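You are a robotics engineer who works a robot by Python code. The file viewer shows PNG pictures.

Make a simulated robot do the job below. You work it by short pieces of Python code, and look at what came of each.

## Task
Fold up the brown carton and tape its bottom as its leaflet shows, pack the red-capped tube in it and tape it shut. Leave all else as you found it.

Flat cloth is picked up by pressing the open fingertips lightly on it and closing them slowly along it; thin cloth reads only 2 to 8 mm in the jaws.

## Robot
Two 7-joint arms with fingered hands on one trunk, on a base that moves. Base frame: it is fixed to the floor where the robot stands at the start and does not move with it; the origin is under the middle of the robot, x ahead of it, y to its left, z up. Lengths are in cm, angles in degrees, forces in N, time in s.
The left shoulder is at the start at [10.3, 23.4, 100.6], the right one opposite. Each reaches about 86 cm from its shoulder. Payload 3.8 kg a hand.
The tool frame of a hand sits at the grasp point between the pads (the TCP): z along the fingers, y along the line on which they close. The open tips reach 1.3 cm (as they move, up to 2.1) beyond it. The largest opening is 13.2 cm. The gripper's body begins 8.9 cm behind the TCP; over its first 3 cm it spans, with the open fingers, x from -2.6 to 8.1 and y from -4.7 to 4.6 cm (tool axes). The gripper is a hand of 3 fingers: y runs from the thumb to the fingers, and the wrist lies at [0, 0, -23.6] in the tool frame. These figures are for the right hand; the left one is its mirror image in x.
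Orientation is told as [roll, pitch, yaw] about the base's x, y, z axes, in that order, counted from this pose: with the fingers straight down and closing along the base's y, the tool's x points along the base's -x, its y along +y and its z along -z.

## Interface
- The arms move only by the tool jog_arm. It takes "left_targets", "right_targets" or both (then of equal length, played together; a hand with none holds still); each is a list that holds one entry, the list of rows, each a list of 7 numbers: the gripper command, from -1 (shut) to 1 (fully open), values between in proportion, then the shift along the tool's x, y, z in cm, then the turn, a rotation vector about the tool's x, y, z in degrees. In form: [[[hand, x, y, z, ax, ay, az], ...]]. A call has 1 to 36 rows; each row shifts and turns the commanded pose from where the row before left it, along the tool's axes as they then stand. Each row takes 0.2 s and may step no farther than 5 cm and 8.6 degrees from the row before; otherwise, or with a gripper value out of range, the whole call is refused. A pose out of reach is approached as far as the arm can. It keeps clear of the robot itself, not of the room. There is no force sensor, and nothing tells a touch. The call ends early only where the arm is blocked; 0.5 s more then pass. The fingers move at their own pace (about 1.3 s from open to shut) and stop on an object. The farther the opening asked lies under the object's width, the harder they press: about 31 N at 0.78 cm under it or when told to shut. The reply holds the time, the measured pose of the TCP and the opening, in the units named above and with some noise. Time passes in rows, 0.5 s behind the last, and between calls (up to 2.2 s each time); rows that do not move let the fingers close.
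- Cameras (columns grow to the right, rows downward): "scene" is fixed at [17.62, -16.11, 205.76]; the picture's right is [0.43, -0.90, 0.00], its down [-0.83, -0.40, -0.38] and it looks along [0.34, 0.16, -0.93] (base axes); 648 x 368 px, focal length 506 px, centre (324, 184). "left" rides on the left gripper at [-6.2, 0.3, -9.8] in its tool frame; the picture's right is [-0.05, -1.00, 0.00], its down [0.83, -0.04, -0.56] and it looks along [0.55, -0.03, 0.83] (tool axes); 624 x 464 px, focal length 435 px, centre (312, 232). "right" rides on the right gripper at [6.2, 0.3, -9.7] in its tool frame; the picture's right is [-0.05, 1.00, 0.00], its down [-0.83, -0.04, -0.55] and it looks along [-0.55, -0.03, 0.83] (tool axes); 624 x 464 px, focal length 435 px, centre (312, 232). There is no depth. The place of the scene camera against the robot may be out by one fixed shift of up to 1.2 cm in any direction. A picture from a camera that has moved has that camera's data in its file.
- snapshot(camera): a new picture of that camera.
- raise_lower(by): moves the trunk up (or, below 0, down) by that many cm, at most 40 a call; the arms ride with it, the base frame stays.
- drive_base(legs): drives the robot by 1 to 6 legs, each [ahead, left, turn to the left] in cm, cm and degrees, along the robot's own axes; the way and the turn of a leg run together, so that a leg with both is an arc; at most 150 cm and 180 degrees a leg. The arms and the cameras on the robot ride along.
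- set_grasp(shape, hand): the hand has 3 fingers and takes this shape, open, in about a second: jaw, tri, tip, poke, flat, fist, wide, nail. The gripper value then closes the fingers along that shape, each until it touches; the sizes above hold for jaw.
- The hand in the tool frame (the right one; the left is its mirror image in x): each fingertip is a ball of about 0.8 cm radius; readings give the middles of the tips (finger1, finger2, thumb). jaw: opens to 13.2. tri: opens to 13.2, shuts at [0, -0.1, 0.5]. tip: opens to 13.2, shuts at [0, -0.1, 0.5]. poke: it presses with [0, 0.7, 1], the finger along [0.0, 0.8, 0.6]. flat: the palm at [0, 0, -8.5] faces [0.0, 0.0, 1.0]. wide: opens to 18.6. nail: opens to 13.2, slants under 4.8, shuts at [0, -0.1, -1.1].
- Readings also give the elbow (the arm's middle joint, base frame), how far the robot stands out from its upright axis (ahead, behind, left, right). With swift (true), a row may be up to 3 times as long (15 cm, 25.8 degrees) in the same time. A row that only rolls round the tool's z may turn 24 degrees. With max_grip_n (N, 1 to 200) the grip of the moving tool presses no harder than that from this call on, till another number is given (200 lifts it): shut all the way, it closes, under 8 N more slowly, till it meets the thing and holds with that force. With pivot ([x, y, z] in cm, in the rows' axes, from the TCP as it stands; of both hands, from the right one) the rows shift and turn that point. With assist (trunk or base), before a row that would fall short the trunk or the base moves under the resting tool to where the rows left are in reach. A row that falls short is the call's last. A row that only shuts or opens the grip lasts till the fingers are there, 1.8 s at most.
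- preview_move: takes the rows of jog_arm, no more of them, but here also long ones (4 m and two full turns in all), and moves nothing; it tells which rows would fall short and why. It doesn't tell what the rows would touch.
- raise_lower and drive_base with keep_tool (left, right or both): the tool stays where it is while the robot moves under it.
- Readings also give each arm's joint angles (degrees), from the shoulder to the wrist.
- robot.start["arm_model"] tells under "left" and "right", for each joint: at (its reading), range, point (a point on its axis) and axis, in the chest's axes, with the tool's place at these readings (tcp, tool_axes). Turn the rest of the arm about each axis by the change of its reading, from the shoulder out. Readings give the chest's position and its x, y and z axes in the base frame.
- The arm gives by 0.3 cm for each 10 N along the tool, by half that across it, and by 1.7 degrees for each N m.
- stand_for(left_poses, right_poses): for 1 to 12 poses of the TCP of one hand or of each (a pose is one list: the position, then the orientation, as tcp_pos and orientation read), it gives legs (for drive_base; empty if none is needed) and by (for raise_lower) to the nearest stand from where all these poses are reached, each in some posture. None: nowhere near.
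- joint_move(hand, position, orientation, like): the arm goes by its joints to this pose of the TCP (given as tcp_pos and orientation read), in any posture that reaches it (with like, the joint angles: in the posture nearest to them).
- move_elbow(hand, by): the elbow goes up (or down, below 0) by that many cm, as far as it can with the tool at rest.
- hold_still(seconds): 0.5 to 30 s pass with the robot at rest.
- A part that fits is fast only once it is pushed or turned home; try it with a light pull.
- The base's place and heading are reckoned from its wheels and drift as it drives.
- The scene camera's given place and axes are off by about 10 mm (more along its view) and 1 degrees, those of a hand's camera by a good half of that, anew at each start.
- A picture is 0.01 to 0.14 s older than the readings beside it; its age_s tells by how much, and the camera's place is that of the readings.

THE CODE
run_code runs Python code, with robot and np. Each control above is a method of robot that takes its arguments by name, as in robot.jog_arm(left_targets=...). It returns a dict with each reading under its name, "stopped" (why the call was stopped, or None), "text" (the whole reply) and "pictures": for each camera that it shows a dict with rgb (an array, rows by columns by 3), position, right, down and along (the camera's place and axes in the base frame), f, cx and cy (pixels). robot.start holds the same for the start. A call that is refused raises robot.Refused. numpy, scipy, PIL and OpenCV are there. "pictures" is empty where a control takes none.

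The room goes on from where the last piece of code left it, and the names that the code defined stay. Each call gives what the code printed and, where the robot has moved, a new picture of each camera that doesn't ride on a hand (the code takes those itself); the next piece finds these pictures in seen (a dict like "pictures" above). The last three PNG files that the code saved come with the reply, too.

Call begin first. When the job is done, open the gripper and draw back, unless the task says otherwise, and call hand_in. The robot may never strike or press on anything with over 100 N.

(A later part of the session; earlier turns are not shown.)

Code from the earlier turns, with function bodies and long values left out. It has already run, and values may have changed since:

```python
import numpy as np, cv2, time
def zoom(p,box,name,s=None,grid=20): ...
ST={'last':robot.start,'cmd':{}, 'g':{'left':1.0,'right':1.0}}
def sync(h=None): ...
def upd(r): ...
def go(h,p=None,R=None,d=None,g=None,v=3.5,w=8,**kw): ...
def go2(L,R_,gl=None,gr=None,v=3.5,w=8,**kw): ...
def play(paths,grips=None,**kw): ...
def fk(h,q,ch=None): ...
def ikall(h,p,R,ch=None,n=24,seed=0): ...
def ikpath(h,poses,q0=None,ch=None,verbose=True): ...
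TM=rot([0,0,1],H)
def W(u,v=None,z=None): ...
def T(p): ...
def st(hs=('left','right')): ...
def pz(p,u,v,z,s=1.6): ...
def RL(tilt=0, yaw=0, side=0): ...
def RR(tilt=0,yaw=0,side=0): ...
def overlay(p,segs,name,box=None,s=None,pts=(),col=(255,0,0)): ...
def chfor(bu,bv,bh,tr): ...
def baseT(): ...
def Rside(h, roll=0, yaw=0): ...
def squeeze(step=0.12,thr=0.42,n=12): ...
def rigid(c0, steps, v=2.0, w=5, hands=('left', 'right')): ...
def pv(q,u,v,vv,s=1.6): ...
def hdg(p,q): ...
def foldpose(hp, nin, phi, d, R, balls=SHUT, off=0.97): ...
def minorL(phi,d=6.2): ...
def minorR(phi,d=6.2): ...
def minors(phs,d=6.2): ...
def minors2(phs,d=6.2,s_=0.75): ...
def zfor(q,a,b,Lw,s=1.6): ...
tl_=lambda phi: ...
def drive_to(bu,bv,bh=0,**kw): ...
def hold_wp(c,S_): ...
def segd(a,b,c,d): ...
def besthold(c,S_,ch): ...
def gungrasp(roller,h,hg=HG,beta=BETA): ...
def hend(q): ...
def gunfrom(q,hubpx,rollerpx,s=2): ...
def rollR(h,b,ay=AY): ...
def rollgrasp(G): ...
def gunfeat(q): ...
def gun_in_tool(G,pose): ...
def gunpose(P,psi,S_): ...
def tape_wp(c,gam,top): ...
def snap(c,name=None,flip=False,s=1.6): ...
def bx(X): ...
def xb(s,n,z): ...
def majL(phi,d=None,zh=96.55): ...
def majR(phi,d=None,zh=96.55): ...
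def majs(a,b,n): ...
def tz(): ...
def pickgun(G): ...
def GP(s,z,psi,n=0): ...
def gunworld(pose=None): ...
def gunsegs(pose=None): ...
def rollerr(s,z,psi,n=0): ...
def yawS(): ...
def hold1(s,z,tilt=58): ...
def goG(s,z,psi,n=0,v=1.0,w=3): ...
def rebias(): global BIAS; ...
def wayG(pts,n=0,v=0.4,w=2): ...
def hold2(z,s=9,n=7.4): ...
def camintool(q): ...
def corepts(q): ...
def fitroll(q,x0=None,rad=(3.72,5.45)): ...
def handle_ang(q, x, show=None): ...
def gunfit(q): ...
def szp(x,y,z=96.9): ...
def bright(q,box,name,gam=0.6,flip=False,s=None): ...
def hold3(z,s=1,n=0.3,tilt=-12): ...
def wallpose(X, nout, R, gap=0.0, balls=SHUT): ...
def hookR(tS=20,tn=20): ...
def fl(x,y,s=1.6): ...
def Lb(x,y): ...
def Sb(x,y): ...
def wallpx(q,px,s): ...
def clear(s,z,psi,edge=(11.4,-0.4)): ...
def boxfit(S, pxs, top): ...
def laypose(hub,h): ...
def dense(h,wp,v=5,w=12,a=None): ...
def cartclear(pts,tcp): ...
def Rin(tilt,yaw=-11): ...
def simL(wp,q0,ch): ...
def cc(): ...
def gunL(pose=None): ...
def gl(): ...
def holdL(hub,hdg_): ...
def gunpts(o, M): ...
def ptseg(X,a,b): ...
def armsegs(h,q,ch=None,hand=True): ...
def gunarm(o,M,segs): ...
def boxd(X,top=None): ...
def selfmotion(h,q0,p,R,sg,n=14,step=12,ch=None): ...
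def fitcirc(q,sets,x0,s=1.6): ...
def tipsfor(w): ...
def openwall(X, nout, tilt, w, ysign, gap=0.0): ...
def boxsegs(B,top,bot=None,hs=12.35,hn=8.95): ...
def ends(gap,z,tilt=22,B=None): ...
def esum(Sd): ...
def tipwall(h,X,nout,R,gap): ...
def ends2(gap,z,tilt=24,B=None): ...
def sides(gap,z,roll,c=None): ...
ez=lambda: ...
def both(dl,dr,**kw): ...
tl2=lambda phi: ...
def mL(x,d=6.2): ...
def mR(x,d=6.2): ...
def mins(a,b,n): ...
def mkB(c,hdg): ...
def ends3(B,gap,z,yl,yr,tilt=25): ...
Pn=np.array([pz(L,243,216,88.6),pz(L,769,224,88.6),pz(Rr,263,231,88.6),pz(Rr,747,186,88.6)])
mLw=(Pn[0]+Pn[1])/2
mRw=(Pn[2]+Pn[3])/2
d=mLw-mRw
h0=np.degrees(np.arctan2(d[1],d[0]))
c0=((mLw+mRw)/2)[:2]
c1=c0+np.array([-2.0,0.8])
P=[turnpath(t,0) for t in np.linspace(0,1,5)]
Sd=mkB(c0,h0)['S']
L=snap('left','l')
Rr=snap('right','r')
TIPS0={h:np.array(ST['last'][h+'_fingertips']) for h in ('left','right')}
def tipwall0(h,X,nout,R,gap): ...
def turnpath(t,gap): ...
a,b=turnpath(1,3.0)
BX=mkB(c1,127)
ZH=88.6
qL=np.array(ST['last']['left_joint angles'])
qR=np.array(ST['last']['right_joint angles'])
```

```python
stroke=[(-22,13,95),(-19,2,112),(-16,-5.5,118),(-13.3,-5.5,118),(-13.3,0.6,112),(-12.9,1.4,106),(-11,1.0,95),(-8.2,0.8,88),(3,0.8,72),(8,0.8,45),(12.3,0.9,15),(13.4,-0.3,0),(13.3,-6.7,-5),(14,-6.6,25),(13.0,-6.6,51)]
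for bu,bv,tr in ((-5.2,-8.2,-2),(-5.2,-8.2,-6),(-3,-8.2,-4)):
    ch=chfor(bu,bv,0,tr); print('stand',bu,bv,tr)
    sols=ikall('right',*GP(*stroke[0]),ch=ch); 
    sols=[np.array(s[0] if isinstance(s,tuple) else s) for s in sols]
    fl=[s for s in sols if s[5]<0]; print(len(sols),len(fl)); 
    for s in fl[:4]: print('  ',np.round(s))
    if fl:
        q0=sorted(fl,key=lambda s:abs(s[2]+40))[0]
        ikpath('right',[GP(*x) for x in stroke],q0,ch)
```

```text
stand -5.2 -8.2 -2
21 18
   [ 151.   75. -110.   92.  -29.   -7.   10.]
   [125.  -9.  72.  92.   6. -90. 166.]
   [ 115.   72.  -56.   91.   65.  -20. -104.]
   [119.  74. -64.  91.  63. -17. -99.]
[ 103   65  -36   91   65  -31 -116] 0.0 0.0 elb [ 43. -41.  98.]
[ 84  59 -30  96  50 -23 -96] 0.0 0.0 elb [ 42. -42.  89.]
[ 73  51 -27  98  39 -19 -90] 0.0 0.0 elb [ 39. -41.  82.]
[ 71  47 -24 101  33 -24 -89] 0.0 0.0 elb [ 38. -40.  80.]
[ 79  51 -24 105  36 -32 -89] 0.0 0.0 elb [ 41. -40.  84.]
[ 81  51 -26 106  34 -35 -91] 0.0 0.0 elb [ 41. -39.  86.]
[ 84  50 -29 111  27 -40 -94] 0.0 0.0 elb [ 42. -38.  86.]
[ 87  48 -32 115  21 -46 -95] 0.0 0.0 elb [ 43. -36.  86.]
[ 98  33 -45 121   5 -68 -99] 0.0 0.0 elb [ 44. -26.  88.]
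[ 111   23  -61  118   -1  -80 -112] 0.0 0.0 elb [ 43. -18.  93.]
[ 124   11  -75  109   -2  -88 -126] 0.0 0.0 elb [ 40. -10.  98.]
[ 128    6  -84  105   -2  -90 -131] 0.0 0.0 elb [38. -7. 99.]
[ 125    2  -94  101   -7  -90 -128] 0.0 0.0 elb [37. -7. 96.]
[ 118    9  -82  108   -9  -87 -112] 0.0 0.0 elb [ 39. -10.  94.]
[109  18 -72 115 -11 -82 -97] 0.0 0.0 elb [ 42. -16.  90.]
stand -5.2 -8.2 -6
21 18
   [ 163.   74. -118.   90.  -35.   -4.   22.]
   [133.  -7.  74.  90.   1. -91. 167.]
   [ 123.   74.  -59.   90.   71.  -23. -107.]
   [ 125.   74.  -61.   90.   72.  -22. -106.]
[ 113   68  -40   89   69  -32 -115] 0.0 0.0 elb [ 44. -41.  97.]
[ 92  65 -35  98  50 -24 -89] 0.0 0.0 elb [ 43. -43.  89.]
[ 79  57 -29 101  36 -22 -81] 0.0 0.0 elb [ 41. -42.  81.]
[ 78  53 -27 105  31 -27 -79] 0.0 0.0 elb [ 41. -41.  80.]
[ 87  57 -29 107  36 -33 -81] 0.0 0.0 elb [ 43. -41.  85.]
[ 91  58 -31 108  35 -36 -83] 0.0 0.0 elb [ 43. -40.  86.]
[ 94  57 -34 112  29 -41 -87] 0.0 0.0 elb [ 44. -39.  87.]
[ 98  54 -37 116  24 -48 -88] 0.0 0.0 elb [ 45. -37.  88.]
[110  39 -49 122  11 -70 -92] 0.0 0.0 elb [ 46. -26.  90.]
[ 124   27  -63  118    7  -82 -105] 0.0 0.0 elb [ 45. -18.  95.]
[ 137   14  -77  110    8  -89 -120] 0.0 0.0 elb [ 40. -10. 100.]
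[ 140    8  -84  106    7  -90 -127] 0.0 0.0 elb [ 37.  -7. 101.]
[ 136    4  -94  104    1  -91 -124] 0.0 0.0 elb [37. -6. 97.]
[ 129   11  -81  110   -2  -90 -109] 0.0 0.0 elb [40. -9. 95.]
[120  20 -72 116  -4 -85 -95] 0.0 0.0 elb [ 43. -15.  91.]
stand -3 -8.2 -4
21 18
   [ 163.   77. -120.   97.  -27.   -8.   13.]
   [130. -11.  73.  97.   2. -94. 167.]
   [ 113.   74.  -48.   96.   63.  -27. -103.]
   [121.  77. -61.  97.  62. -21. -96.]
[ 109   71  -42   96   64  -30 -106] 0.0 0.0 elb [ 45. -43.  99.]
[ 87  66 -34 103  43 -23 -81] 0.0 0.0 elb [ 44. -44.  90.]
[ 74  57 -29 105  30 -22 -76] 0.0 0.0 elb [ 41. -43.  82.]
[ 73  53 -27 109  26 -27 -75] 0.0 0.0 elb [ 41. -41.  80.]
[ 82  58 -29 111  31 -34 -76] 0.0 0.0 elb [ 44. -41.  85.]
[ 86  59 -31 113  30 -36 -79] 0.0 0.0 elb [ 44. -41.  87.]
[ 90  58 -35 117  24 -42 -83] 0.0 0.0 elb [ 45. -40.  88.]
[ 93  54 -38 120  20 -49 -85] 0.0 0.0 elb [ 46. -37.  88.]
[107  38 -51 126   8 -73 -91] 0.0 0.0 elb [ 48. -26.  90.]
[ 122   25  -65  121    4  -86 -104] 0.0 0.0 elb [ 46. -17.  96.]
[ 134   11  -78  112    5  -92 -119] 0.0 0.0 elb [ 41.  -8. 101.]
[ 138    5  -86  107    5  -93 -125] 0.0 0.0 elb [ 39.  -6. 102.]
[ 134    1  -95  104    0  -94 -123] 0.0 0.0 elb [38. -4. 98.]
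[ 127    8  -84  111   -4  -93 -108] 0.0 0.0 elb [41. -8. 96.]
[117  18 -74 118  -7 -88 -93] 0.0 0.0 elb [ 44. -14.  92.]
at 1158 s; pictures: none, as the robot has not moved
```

```python
print(robot.start['arm_model']['right'] if False else [j['range'] for j in robot.start['arm_model']['right']['joints']] if 'joints' in robot.start['arm_model']['right'] else robot.start['arm_model']['right'].keys())
def tabclear(h,q,ch):
    m=99
    for a,b,r in armsegs(h,q,ch,hand=False):
        for t in np.linspace(0,1,15):
            X=a+(b-a)*t; d=np.hypot(max(36.1-X[0],0),max(X[2]-78.1,0))-r; m=min(m,d)
    return m
for tr in (2,-3):
    ch=chfor(-5.2,-8.2,0,tr); print('trunk',tr)
    sols=ikall('right',*GP(-13.3,-5.5,118),ch=ch,n=60)
    sols=[np.array(s[0] if isinstance(s,tuple) else s) for s in sols]
    rows=[(T(fk('right',s,ch)[2][3]),s) for s in sols]
    for e,s in sorted(rows,key=lambda r:r[0][2]):
        if s[2]<30: print(np.round(e),np.round(s).astype(int),'clear %.1f'%tabclear('right',s,ch))
```

```text
dict_keys(['at', 'range', 'point', 'axis', 'slides', 'tcp', 'tool_axes'])
trunk 2
[ 22. -33.  75.] [  61   11    8   97 -131   45   36] clear -1.2
[ 23. -35.  75.] [  61   14    5   97   49  -42 -141] clear -1.1
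[ 23. -37.  75.] [  61   18    1   97   50  -39 -137] clear -1.0
[ 23. -37.  76.] [  61   19    0   97 -130   38   45] clear -1.0
[ 23. -40.  77.] [  61   25   -5   97 -131   33   52] clear -0.6
[ 24. -42.  77.] [  61   29   -9   97 -132   30   57] clear -0.3
[ 24. -44.  79.] [  63   34  -14   97   45  -26 -115] clear 0.4
[ 24. -45.  80.] [  63   36  -17   97   44  -24 -111] clear 0.8
[ 25. -45.  80.] [  64   38  -19   97   42  -23 -107] clear 1.1
[ 25. -46.  81.] [  65   40  -21   97   39  -21 -102] clear 1.5
[ 25. -47.  82.] [ 65  41 -23  97  38 -21 -99] clear 1.7
[ 25. -48.  83.] [ 66  44 -26  97  33 -19 -92] clear 2.2
[ 26. -49.  84.] [  68   47  -31   97 -155   17  100] clear 3.1
[ 26. -49.  85.] [ 69  49 -33  97  21 -16 -74] clear 3.5
[ 26. -50.  86.] [ 70  51 -36  97  15 -15 -66] clear 4.1
[ 26. -50.  87.] [ 71  52 -37  97  11 -15 -60] clear 4.4
[ 26. -50.  87.] [ 71  52 -37  97  10 -15 -60] clear 4.4
[ 27. -50.  87.] [ 72  53 -39  98   7 -15 -56] clear 4.7
[ 27. -51.  88.] [ 73  54 -41  98   2 -15 -49] clear 5.1
[ 27. -51.  88.] [ 74  54 -41  98   1 -15 -48] clear 5.2
[ 27. -51.  89.] [ 76  56 -45  98  -8 -15 -37] clear 6.0
[ 27. -51.  90.] [ 77  57 -47  98 -11 -15 -31] clear 6.3
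[ 28. -52.  91.] [ 79  58 -51  98 -18 -16 -23] clear 6.5
[ 28. -52.  91.] [ 79  59 -52  98 160  16 160] clear 6.4
[ 28. -52.  91.] [ 79  59 -52  98 160  16 160] clear 6.4
[ 28. -52.  91.] [ 80  59 -52  98 160  16 160] clear 6.5
[ 28. -52.  91.] [ 80  59 -52  98 160  16 160] clear 6.5
[ 28. -52.  91.] [ 80  59 -52  98 159  16 161] clear 6.5
[ 28. -52.  91.] [ 80  59 -52  98 159  16 161] clear 6.5
[ 28. -52.  91.] [ 80  59 -53  98 158  16 162] clear 6.5
[ 28. -52.  92.] [ 80  59 -53  98 158  16 163] clear 6.5
[ 28. -52.  92.] [ 80  59 -53  98 158  16 163] clear 6.5
[ 28. -52.  92.] [ 80  59 -53  98 -22 -16 -17] clear 6.5
[ 28. -52.  92.] [ 81  59 -53  98 157  16 164] clear 6.5
[ 28. -52.  92.] [ 81  60 -54  98 -24 -17 -15] clear 6.5
[ 28. -52.  92.] [ 81  60 -54  98 156  17 165] clear 6.5
[ 28. -52.  94.] [ 86  62 -61  98 -33 -19  -2] clear 6.5
[ 29. -52.  96.] [ 89  63 -67  98 -38 -21   6] clear 6.5
[ 29. -52.  96.] [ 90  63 -68  98 -39 -21   7] clear 6.5
[ 29. -52.  96.] [ 91  64 -70  98 -40 -22  10] clear 6.5
[ 29. -52.  97.] [ 92  64 -71  98 -41 -22  11] clear 6.5
[ 29. -52.  97.] [ 94  65 -74  98 -42 -23  14] clear 6.5
[ 30. -52.  98.] [  96   65  -77   98  136   24 -163] clear 6.5
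[ 30. -52.  98.] [  97   65  -78   98  135   25 -161] clear 6.5
[ 30. -52.  99.] [ 99  65 -82  98 -46 -26  22] clear 6.5
[ 30. -52. 100.] [100  65 -83  98 -47 -27  23] clear 6.5
[ 30. -51. 100.] [102  66 -86  98 -47 -28  25] clear 6.5
[ 30. -51. 101.] [105  66 -89  98 -48 -29  28] clear 6.5
[ 31. -50. 104.] [ 112   65 -100   98  129   34 -145] clear 6.5
[ 31. -50. 104.] [ 113   65 -101   98  -51  -34   35] clear 6.5
[ 32. -49. 106.] [ 117   64 -107   98  129   37 -140] clear 6.5
[ 32. -49. 107.] [ 120   64 -112   98  -51  -39   42] clear 6.5
[ 33. -47. 109.] [ 127   61 -123   98  -51  -44   48] clear 6.5
trunk -3
[ 25. -32.  71.] [  68   10   12  102 -137   53   41] clear -3.8
[ 25. -30.  71.] [  69    7   15  102 -137   55   39] clear -3.7
[ 25. -37.  72.] [  67   20    3  102   45  -46 -129] clear -3.6
[ 25. -37.  72.] [  67   21    2  102 -135   45   52] clear -3.6
[ 25. -37.  72.] [  67   21    2  102   45  -45 -127] clear -3.6
[ 25. -38.  72.] [  67   23    0  102 -135   43   55] clear -3.5
[ 26. -43.  74.] [  68   33   -8  102   43  -36 -113] clear -2.6
[ 26. -45.  76.] [  69   38  -14  102   41  -32 -105] clear -1.9
[ 26. -45.  76.] [  69   39  -14  102   41  -32 -105] clear -1.9
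[ 27. -47.  78.] [ 70  43 -18 102  38 -29 -98] clear -1.2
[ 27. -47.  78.] [ 70  43 -19 102  38 -29 -97] clear -1.1
[ 28. -50.  82.] [ 75  53 -31 103  25 -22 -73] clear 1.5
[ 28. -51.  83.] [ 76  54 -33 103  23 -22 -70] clear 1.8
[ 28. -51.  83.] [  76   54  -33  103 -157   22  111] clear 1.9
[ 28. -51.  83.] [ 76  55 -33 103  22 -22 -69] clear 1.9
[ 28. -51.  84.] [ 78  56 -36 103  18 -21 -63] clear 2.6
[ 28. -51.  85.] [ 79  58 -38 103  15 -20 -59] clear 3.0
[ 28. -51.  85.] [ 79  58 -38 103  15 -20 -58] clear 3.1
[ 28. -52.  85.] [ 80  58 -39 103  14 -20 -56] clear 3.3
[ 28. -52.  86.] [ 81  59 -41 103  10 -20 -51] clear 3.8
[ 28. -52.  86.] [ 82  60 -43 103   8 -20 -48] clear 4.1
[ 29. -52.  88.] [ 84  62 -47 103   2 -19 -39] clear 5.0
[ 29. -53.  91.] [ 90  66 -57 103 -12 -20 -20] clear 6.5
[ 29. -53.  92.] [ 94  67 -61 103 -17 -21 -13] clear 6.5
[ 29. -53.  92.] [ 94  67 -63 103 -18 -21 -11] clear 6.5
[ 30. -53.  93.] [ 95  68 -64 103 -20 -21  -8] clear 6.5
[ 30. -53.  94.] [ 98  69 -68 104 -24 -22  -3] clear 6.5
[ 30. -53.  94.] [ 98  69 -69 104 -24 -22  -2] clear 6.5
[ 30. -53.  95.] [100  69 -71 104 -27 -23   2] clear 6.5
[ 30. -53.  96.] [104  70 -77 104 -30 -24   7] clear 6.5
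[ 30. -53.  97.] [107  70 -81 104 -33 -25  12] clear 6.5
[ 30. -53.  97.] [107  70 -81 104 -33 -25  12] clear 6.5
[ 30. -53.  97.] [108  70 -82 104 -34 -26  13] clear 6.5
[ 30. -53.  98.] [109  70 -84 104 -35 -26  15] clear 6.5
[ 30. -52.  98.] [ 110   71  -85  104  144   26 -164] clear 6.5
[ 30. -52.  98.] [111  71 -86 104 -36 -27  17] clear 6.5
[ 30. -52.  99.] [ 112   71  -87  104  143   27 -162] clear 6.5
[ 31. -51. 102.] [ 122   70 -101  104  -42  -32   29] clear 6.5
[ 31. -51. 102.] [ 122   70 -102  104  138   32 -150] clear 6.5
[ 31. -51. 103.] [ 125   70 -105  104  137   33 -147] clear 6.5
[ 31. -51. 103.] [ 126   69 -107  104  137   34 -147] clear 6.5
[ 32. -50. 105.] [ 131   68 -115  104  -45  -37   39] clear 6.5
[ 32. -49. 106.] [ 133   67 -117  103  -45  -38   41] clear 6.5
at 1158 s; pictures: none, as the robot has not moved
```

```python
go2((W([44,20,110]),RL(25,-50)),(W([58,-14,108]),RR(35,90)),v=3.5); 
go2((W([56,22,112]),RL(15,0,-10)),(W([52,-16,112]),RR(38,45)),v=3.5); st()
drive_to(-5.2,-8.2)
r=upd(robot.raise_lower(by=-3)); sync(); print(r['stopped'],r['trunk travel left (down, up)'],T(r['chest position'])); st()
S=snap('scene','s'); L=snap('left','l'); Rr=snap('right','r')
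```

```text
L T [ 56.1   22.07 112.15] z [ 0.26 -0.16 -0.95] y [-0.    0.99 -0.17] w 0.02 | err [0.1  0.07 0.15] 0.3 | q [138  76 -61  81 -75 108 -45] elb [ 31.  40. 116.]
R T [ 51.91 -15.83 111.9 ] z [ 0.44  0.43 -0.79] y [ 0.7  -0.71 -0.  ] w 0.03 | err [-0.09  0.17 -0.1 ] 0.6 | q [124  76 -41 106 -77  90 -68] elb [ 32. -48. 113.]
base [-4.7 -8.3  0.1] None {}
None [-29.5, 18.7] [ 0.36 -8.15 99.68]
L T [ 50.74  16.8  109.19] z [ 0.27 -0.16 -0.95] y [-0.    0.99 -0.17] w 0.02 | err [0. 0. 0.] 0.0 | q [131  73 -45  82 -82 115 -43] elb [ 28.  35. 111.]
R T [ 46.71 -21.26 109.04] z [ 0.44  0.44 -0.79] y [ 0.7  -0.71 -0.  ] w 0.03 | err [0. 0. 0.] 0.0 | q [118  70 -27 107 -82  99 -65] elb [ 30. -52. 107.]
at 1169 s; pictures: scene, s.png, l.png, r.png
```

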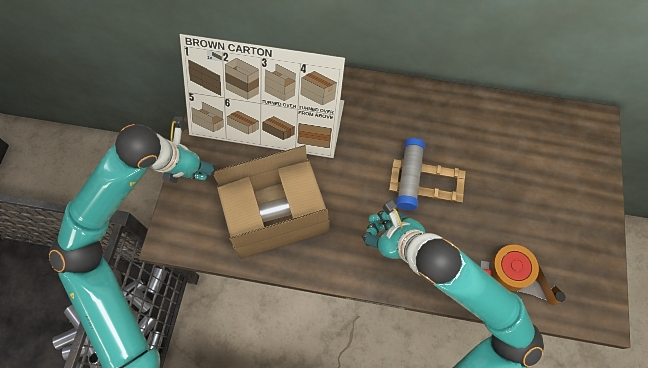

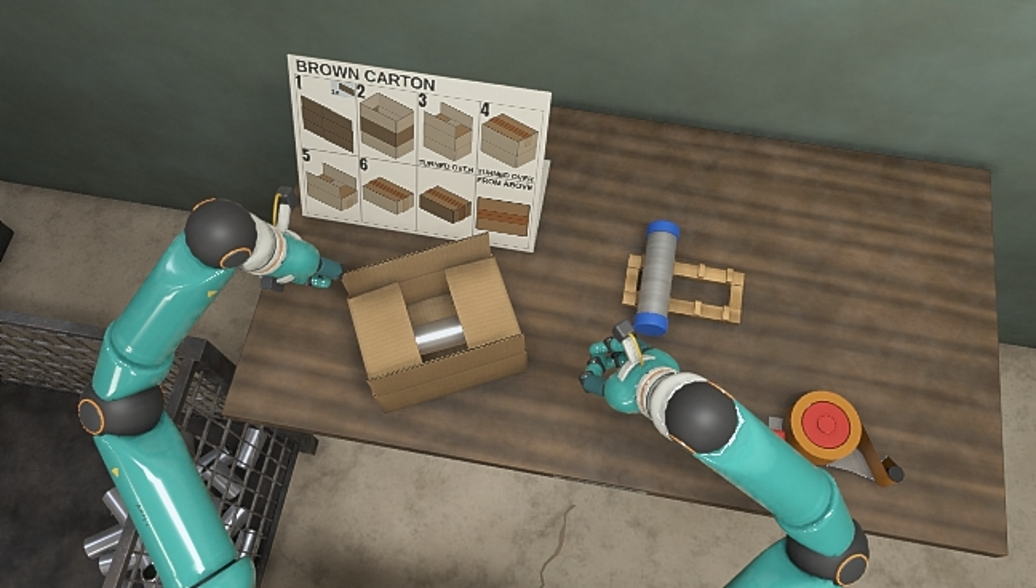

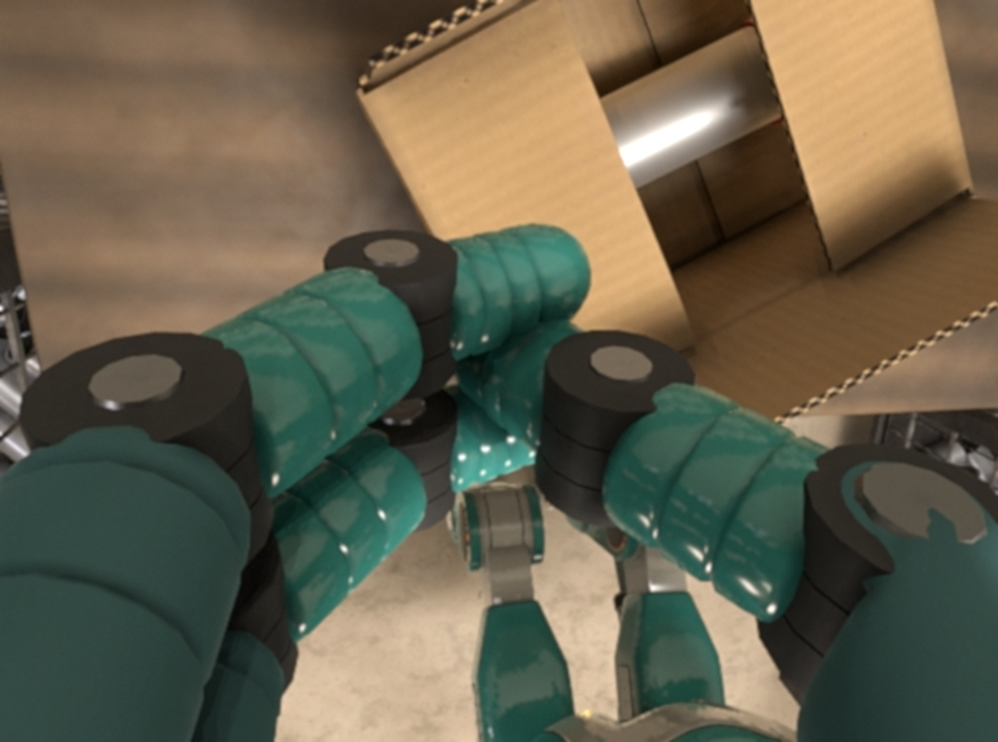

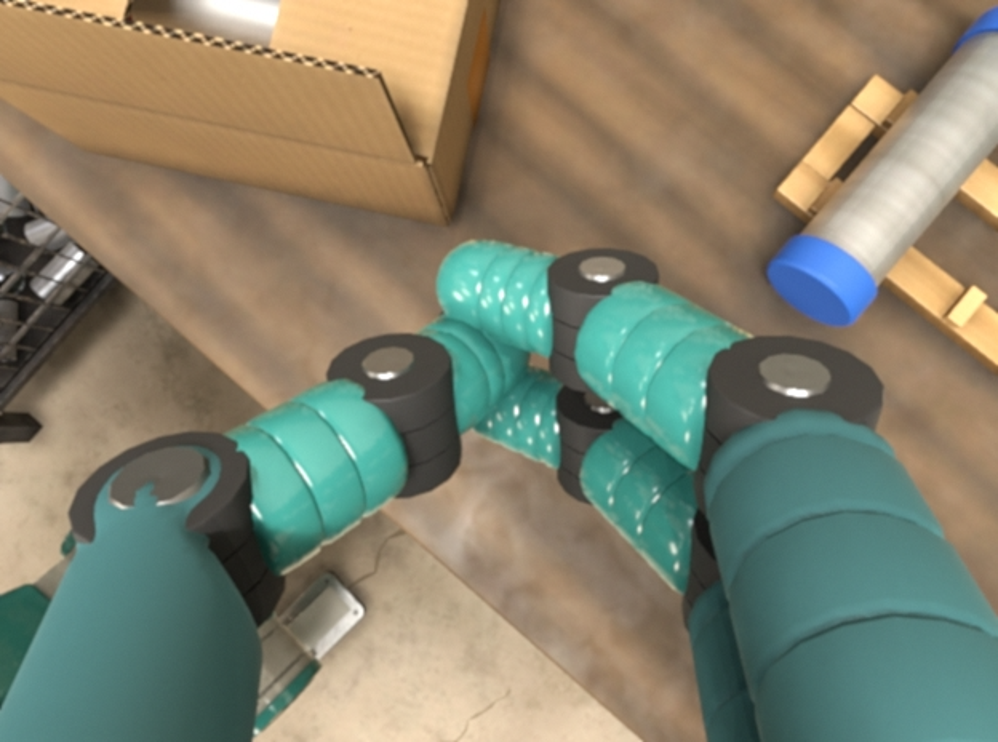

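```python
print(bx(pz(L,361,89,88.6)),bx(pz(L,972,193,88.6)),bx(pz(Rr,422,163,88.6)),bx(pz(Rr,447,223,78.1)))
go('left',W([52,26,112]),v=3.5)
go('right',W(xb(0,-11,111)),RR(55,37),v=3.5); st()
Rr=snap('right','r'); overlay(Rr,boxsegs(BX,88.6,78.1),'ro')
```

```text
[10.83 11.23 88.6 ] [-10.82  -8.8   88.6 ] [-11.03  -9.    88.6 ] [-11.02  -8.82  78.1 ]
L T [ 52.11  25.98 112.01] z [ 0.27 -0.16 -0.95] y [-0.    0.99 -0.17] w 0.02 | err [ 0.11 -0.02  0.01] 0.1 | q [140  78 -57  67 -82 115 -61] elb [ 25.  37. 114.]
R T [ 44.09  -2.83 110.92] z [ 0.66  0.49 -0.57] y [ 0.6 -0.8  0. ] w 0.03 | err [-0.03  0.02 -0.08] 0.4 | q [ 130   48  -41  117 -110   93  -32] elb [ 35. -39. 110.]
Traceback (most recent call last):
  File "code243", line 4, in <module>
    Rr=snap('right','r'); overlay(Rr,boxsegs(BX,88.6,78.1),'ro')
                          ~~~~~~~^^^^^^^^^^^^^^^^^^^^^^^^^^^^^^^
ValueError: unknown file extension:
at 1174 s; pictures: scene, r.png
```

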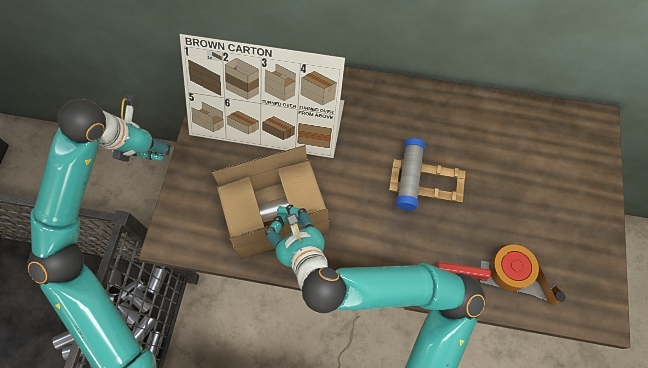

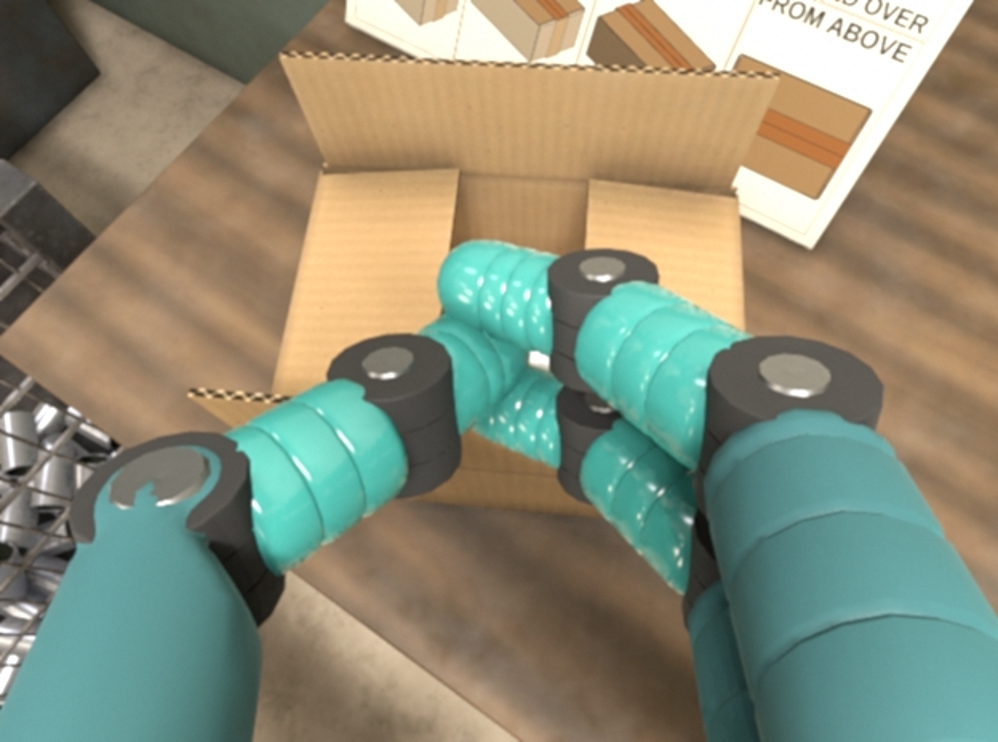

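```python
A=[pz(Rr,324,165,88.6),pz(Rr,736,189,88.6),pz(Rr,283,54,96.95),pz(Rr,779,75,96.95),pz(Rr,191,392,96.95)]
for a in A: print(bx(a))
print([bx(pz(S,*p,96.95)) for p in ((340,275),(487,233),(522,336),(367,380))])
```

```text
[10.6  11.26 88.6 ]
[-13.01   7.84  88.6 ]
[10.22 11.18 96.95]
[-12.73   7.94  96.95]
[12.52 -5.94 96.95]
[array([ 9.79, 12.18, 96.95]), array([-12.8 ,   8.37,  96.95]), array([-10.  ,  -8.85,  96.95]), array([12.52, -4.68, 96.95])]
at 1174 s; pictures: none, as the robot has not moved
```

```python
cA=xb(-0.15,1.15,0)[:2]; hA=118.8; cB_=np.array([53.3,4.0]); hB=128
def couple(t,gap):
    B=mkB(cA+(cB_-cA)*t,hA+(hB-hA)*t); y=hA+(hB-hA)*t-90
    return [tipwall0('left',B['c']+B['S']*9+B['n']*8.95+[0,0,85],B['n'],RL(-13,y,-12),gap), tipwall0('right',B['c']-B['S']*9-B['n']*8.95+[0,0,85],-B['n'],RR(45,y),gap)]
a,b=couple(0,2.5); print(T(a[0]),T(b[0]))
ikpath('left',dense('left',[(a[0]+[0,0,20],a[1]),a,couple(1,0)[0]],v=12,w=25)); ikpath('right',dense('right',[(b[0]+[0,0,20],b[1]),b,couple(1,0)[1]],v=12,w=25));
```

```text
[61.26 18.87 84.76] [ 46.53 -10.07  84.45]
[150  66 -86  44 -67 111 -58] 0.0 0.0 elb [ 20.  37. 117.]
[ 150   45 -143   13  -15  111  -63] 1.3 4.2 elb [ 27.  29. 115.]
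[ 144   49 -131   26  -25  101  -61] 0.0 0.0 elb [ 27.  31. 112.]
[ 138   55 -125   43  -32   86  -58] 0.0 0.0 elb [ 26.  35. 110.]
[ 145   69 -123   71  -40   74  -38] 0.0 0.0 elb [ 20.  39. 113.]
[ 125   57  -44  120 -104   94  -30] 0.0 0.0 elb [ 44. -34. 108.]
[ 115   59  -52  129 -115   87  -24] 0.0 0.0 elb [ 45. -36. 103.]
[ 105   58  -61  133 -132   81  -20] 0.0 0.0 elb [ 44. -38.  97.]
[ 104   62  -61  125 -125   67  -36] 0.0 0.0 elb [ 44. -39.  98.]
at 1174 s; pictures: none, as the robot has not moved
```

```python
go2((W([57,27,100]),a[1]),(W([44,-11.5,104]),b[1]),v=3)
go2((W([61.3,21,91]),a[1]),(b[0]+W([-1,-0.6,6]),b[1]),v=3); go2(a,b,v=2); st()
nn=mkB(cA,hA)['n']; print(esum(nn))
go2(*couple(0,0.3),v=0.8); print(esum(nn))
PP=[couple(t,0.3-0.3*min(1,2*t)) for t in np.linspace(0,1,11)[1:]]
play({'left':[p[0] for p in PP],'right':[p[1] for p in PP]}); print(esum(mkB(cB_,hB)['n'])); st()
go2(*couple(1,2.0),v=1)
S=snap('scene','s'); L=snap('left','l'); Rr=snap('right','r')
```

```text
L T [61.22 18.91 84.8 ] z [-0.1  -0.28 -0.95] y [-0.47  0.86 -0.2 ] w 0.02 | err [-0.04  0.04  0.04] 0.2 | q [122  58 -81  42 -65  96 -49] elb [ 34.  29. 105.]
R T [ 46.47 -10.04  84.29] z [ 0.62  0.34 -0.71] y [ 0.48 -0.88  0.  ] w 0.03 | err [-0.07  0.03 -0.16] 0.3 | q [  98   55  -55  133 -134   85  -24] elb [ 33. -47.  95.]
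(np.float64(-0.015271465557023599), np.float64(0.04378538986775379))
(np.float64(-0.000492647954464013), np.float64(-0.1309799843552199))
(np.float64(0.01174746070511296), np.float64(0.060155331243461646))
L T [56.26 17.99 84.69] z [-0.06 -0.29 -0.95] y [-0.6   0.77 -0.2 ] w 0.02 | err [ 0.01  0.01 -0.07] 0.3 | q [119  71 -80  71 -64  86 -28] elb [ 30.  35. 106.]
R T [50.18 -9.82 84.4 ] z [ 0.56  0.43 -0.71] y [ 0.61 -0.79  0.  ] w 0.03 | err [-0.11  0.04 -0.05] 0.4 | q [  96   58  -54  124 -127   71  -40] elb [ 32. -49.  96.]
at 1187 s; pictures: scene, s.png, l.png, r.png
```

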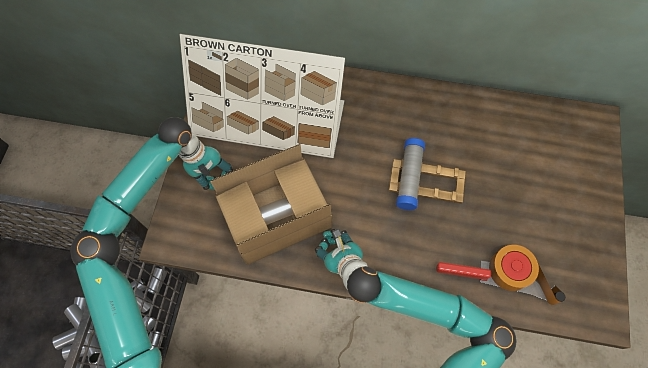

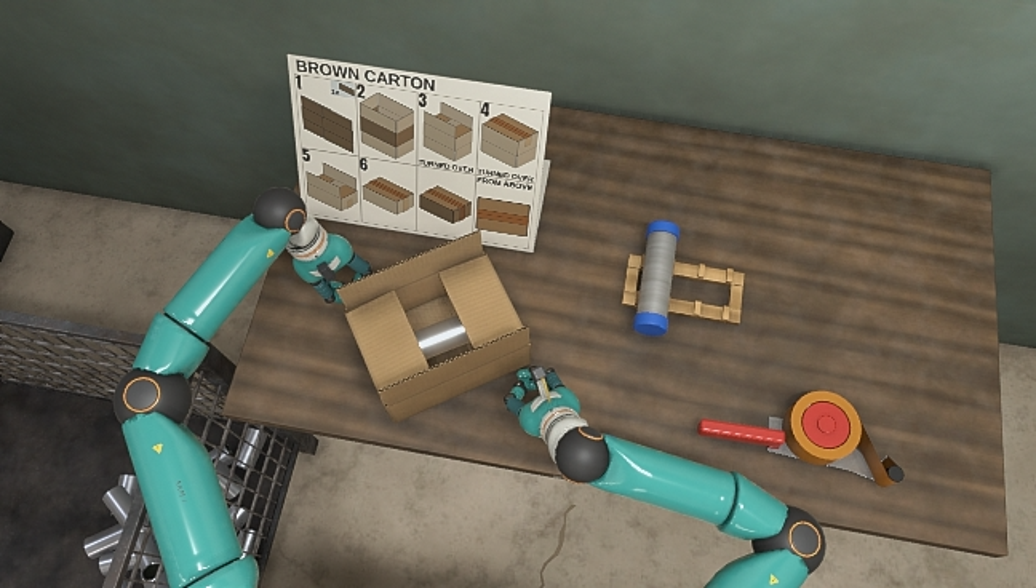

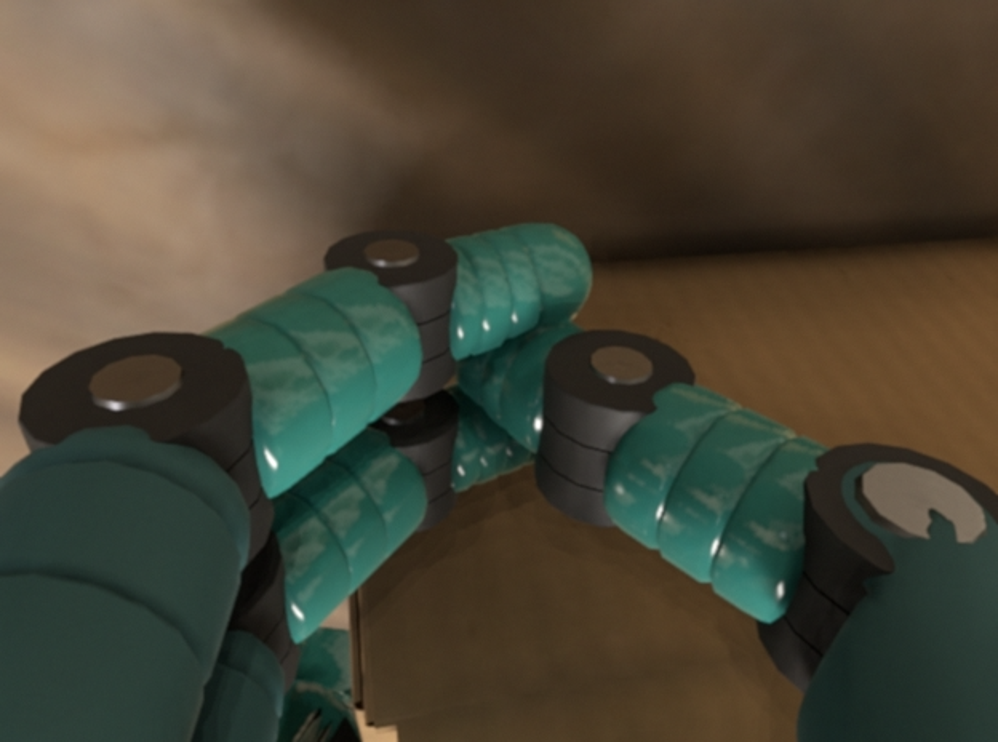

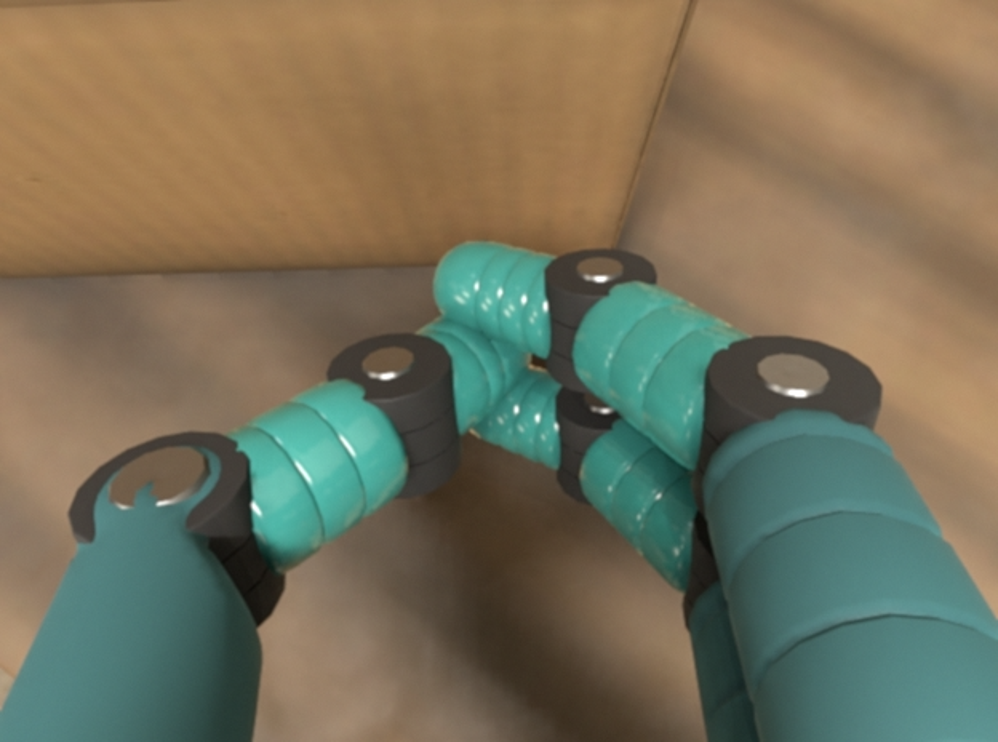

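```python
BX=mkB(cB_,hB)
go2((W(xb(8,15,96)),majL(-15,zh=ZH)[1]),(W(xb(-4,-16,100)),RR(48,38)),v=3)
go('right',W(xb(0,-14,111)),RR(48,38),v=3); st()
Rr=snap('right','r'); L=snap('left','l'); S=snap('scene','s')
```

```text
L T [60.32 19.42 95.93] z [ 0.14 -0.33 -0.93] y [-0.61  0.72 -0.34] w 0.02 | err [ 0.13 -0.12 -0.07] 0.4 | q [127  72 -75  63 -66  90 -28] elb [ 29.  35. 110.]
R T [ 42.42  -4.62 110.98] z [ 0.58  0.46 -0.67] y [ 0.62 -0.79 -0.  ] w 0.03 | err [ 0.15  0.   -0.02] 0.2 | q [ 131   49  -41  116 -101   95  -33] elb [ 34. -40. 112.]
at 1194 s; pictures: scene, r.png, l.png, s.png
```

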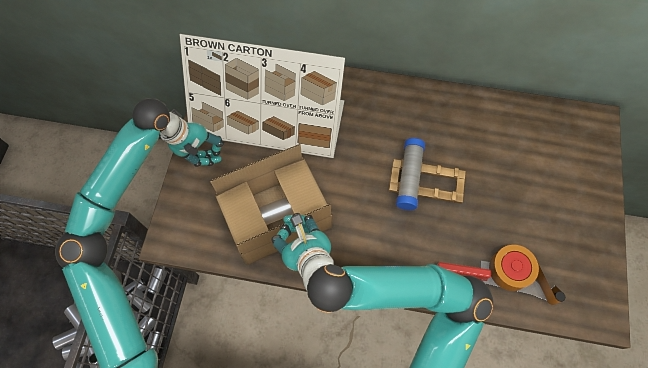

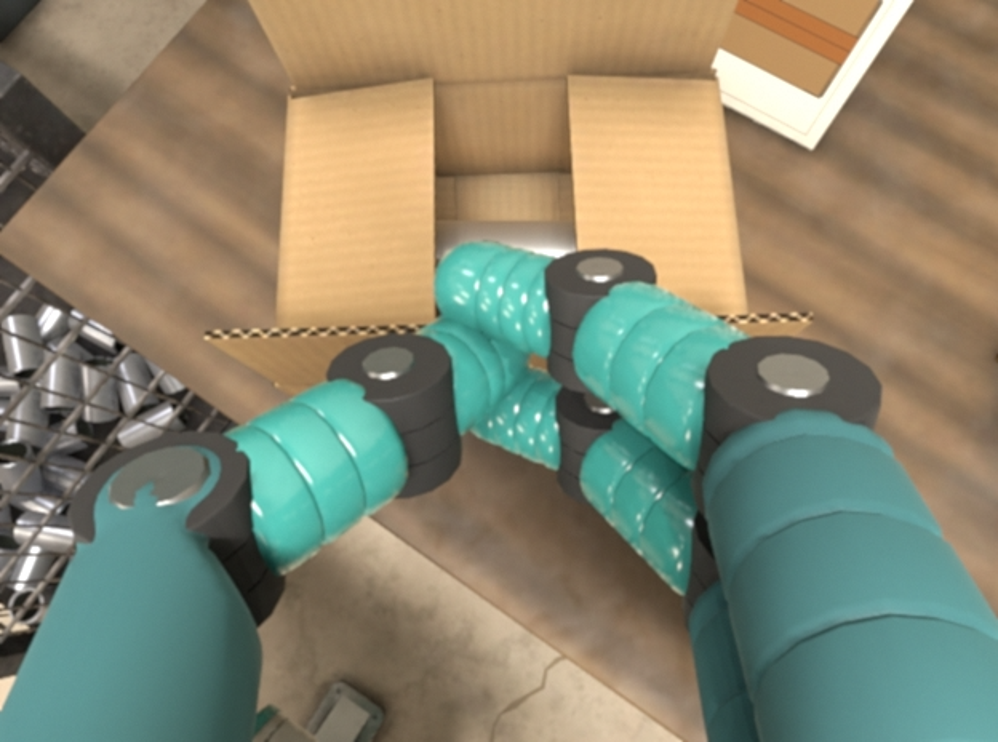

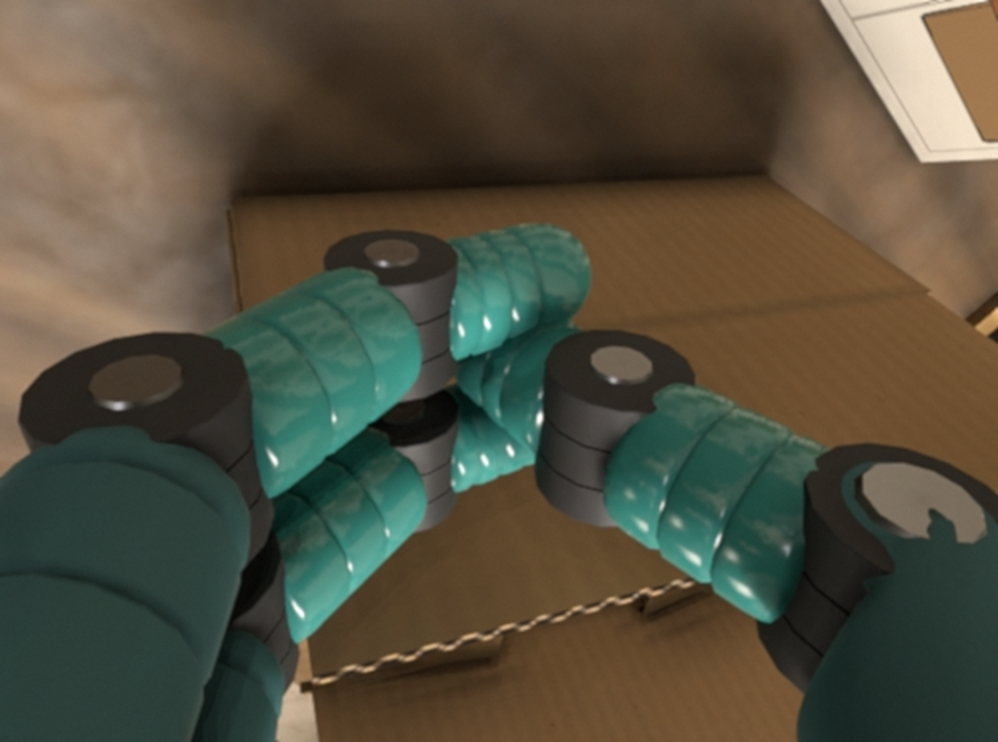

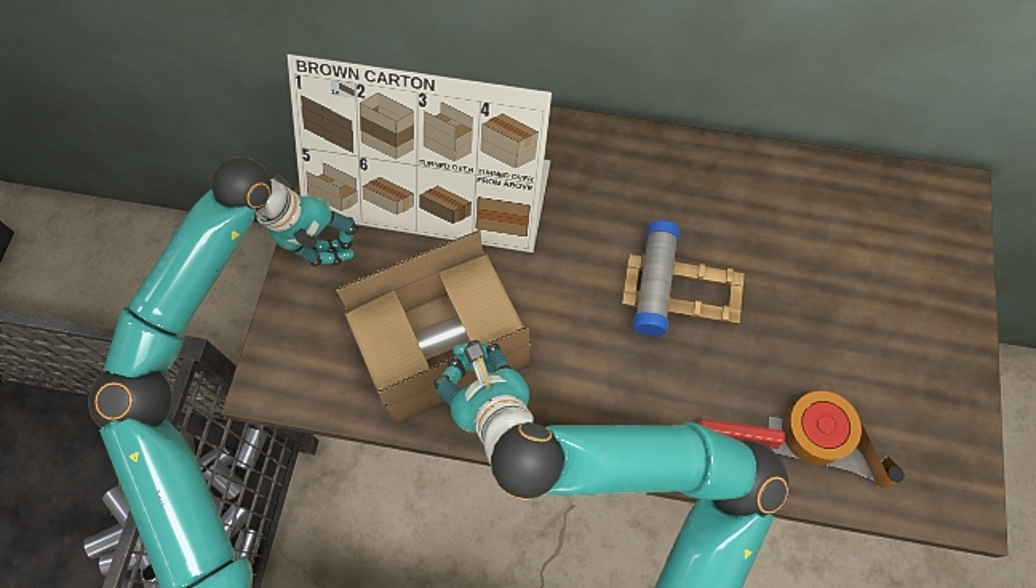

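```python
A=[pz(Rr,292,89,88.6),pz(Rr,715,72,88.6),pz(Rr,206,336,96.95),pz(Rr,812,317,96.95),pz(Rr,277,386,88.6),pz(L,232,197,78.1),pz(L,766,173,78.1),pz(L,930,291,88.6),pz(L,302,686,96.95)]
for a in A: print(bx(a))
print([bx(pz(S,*p,96.95)) for p in ((337,289),(480,232),(528,328),(379,392))])
for x in (-20,0,45,90): print(x,bx(T(majL(x,zh=ZH)[0])),bx(T(majR(x,zh=ZH)[0])))
```

```text
[11.8   8.97 88.6 ]
[-12.04   8.11  88.6 ]
[11.95 -8.36 96.95]
[-11.45  -9.07  96.95]
[12.12 -8.43 88.6 ]
[11.87  9.39 78.1 ]
[-12.34   8.7   78.1 ]
[-12.06   8.71  88.6 ]
[11.81  8.82 96.95]
[array([10.93, 10.01, 96.95]), array([-12.02,   8.35,  96.95]), array([-11.12,  -8.8 ,  96.95]), array([11.88, -7.32, 96.95])]
-20 [ 0.16 12.9  93.64] [ -0.1  -12.98  93.64]
0 [ 0.16 11.02 94.74] [ -0.1  -10.85  94.73]
45 [ 0.16  6.15 93.99] [-0.1  -5.79 93.53]
90 [ 0.16  3.6  89.75] [-0.1  -3.71 90.47]
at 1194 s; pictures: none, as the robot has not moved
```

```python
BX=mkB(xb(0,0,0)[:2],126.2)
def majs(a,b,n):
    phs=np.linspace(a,b,n+1)[1:]; return play({'left':[majL(x,zh=ZH) for x in phs],'right':[majR(x,zh=ZH) for x in phs]})
a=majL(-20,zh=ZH); b=majR(-20,zh=ZH)
ikpath('left',[majL(x,zh=ZH) for x in (-20,0,45,90)])
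go2((a[0]+W(BX['n']*1+[0,0,1]),a[1]),(b[0]+W(-BX['n']*1.5+[0,0,5]),b[1]),v=2.5); go2(a,b,v=1.5); st()
majs(-20,55,18); st()
Rr=snap('right','r'); S=snap('scene','s')
```

```text
[128  60 -77  56 -68  86 -25] 0.0 0.0 elb [ 24.  37. 109.]
[129  62 -77  62 -68  86 -21] 0.0 0.0 elb [ 23.  37. 110.]
[129  67 -78  80 -71  80  -8] 0.0 0.0 elb [ 21.  39. 110.]
[127  69 -80  92 -77  73   1] 0.0 0.0 elb [ 20.  40. 109.]
L T [63.69 11.98 93.66] z [ 0.14 -0.33 -0.93] y [-0.61  0.72 -0.34] w 0.02 | err [0.08 0.24 0.02] 0.3 | q [128  60 -76  56 -69  87 -24] elb [ 33.  29. 109.]
R T [43.1  -3.66 93.56] z [ 0.51  0.43 -0.74] y [ 0.64 -0.77 -0.  ] w 0.03 | err [ 0.21  0.09 -0.08] 0.3 | q [ 114   49  -51  127 -114   88  -30] elb [ 36. -42. 101.]
EXTRA {'stopped in row 17 (right hand)': 'the arm was blocked; the commanded pose is now the measured one'}
STOPPED: stopped in row 17 (right hand): the arm was blocked; the commanded pose is now the measured one
L T [59.7   9.64 94.56] z [ 0.2  -0.28 -0.94] y [-0.62  0.71 -0.35] w 0.02 | err [0. 0. 0.] 0.0 | q [129  67 -75  76 -73  83  -9] elb [ 31.  33. 109.]
R T [47.24 -0.44 94.3 ] z [ 0.48  0.41 -0.78] y [ 0.65 -0.76  0.  ] w 0.03 | err [0. 0. 0.] 0.0 | q [ 118   43  -53  112 -112   86  -38] elb [ 37. -38. 102.]
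at 1204 s; pictures: scene, r.png, s.png
```

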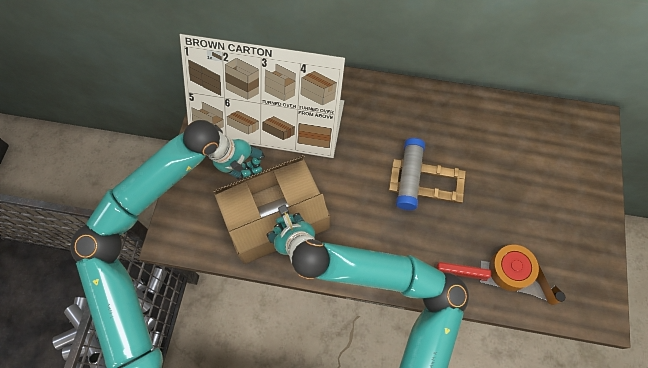

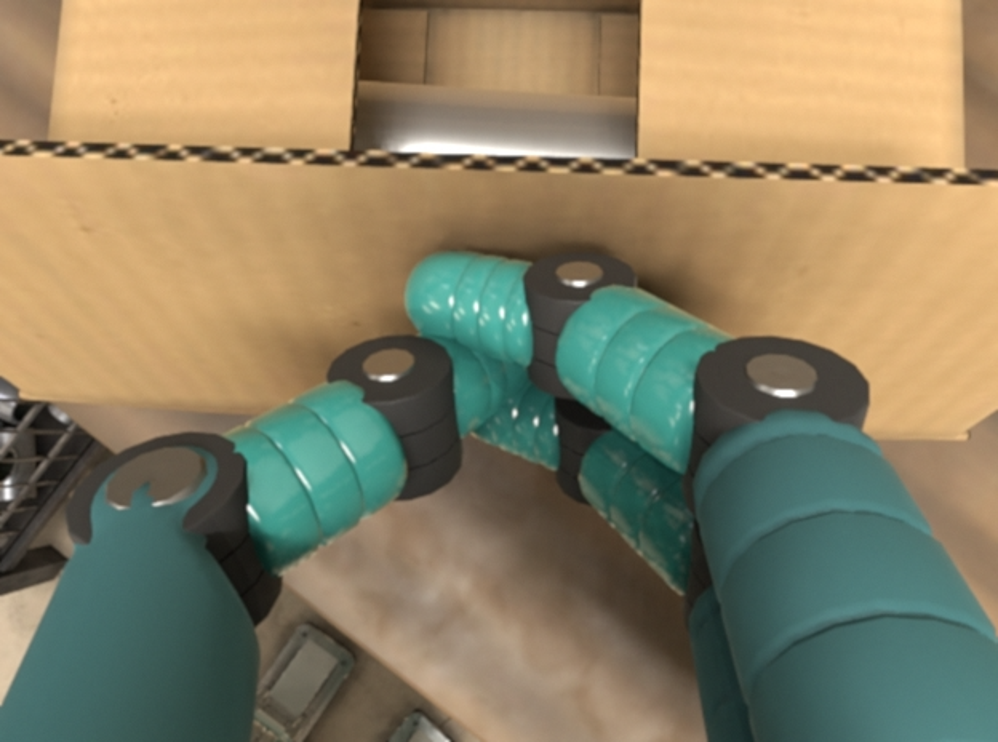

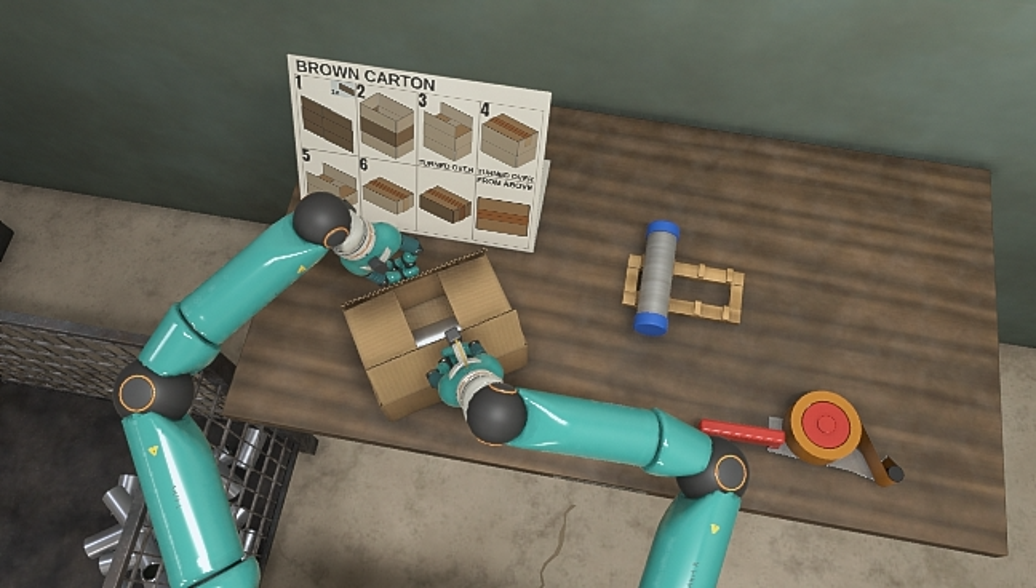

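```python
sync()
go2((W(xb(0,13,97)),ST['cmd']['left'][1]),(W(xb(0,-13,98)),ST['cmd']['right'][1]),v=1.5)
go('right',W(xb(0,-14,111)),RR(48,38),v=3); st()
Rr=snap('right','r'); S=snap('scene','s'); zoom(S,(190,130,350,280),'sz.png')
```

```text
L T [63.75 11.68 96.88] z [ 0.2  -0.28 -0.94] y [-0.62  0.71 -0.34] w 0.02 | err [-0.04 -0.   -0.12] 0.2 | q [132  61 -75  58 -73  88 -20] elb [ 33.  29. 110.]
R T [ 42.17  -4.18 110.58] z [ 0.58  0.45 -0.68] y [ 0.61 -0.79  0.01] w 0.03 | err [ 0.16  0.09 -0.42] 0.7 | q [ 132   48  -41  115 -101   97  -32] elb [ 35. -39. 111.]
at 1210 s; pictures: scene, r.png, s.png, sz.png
```

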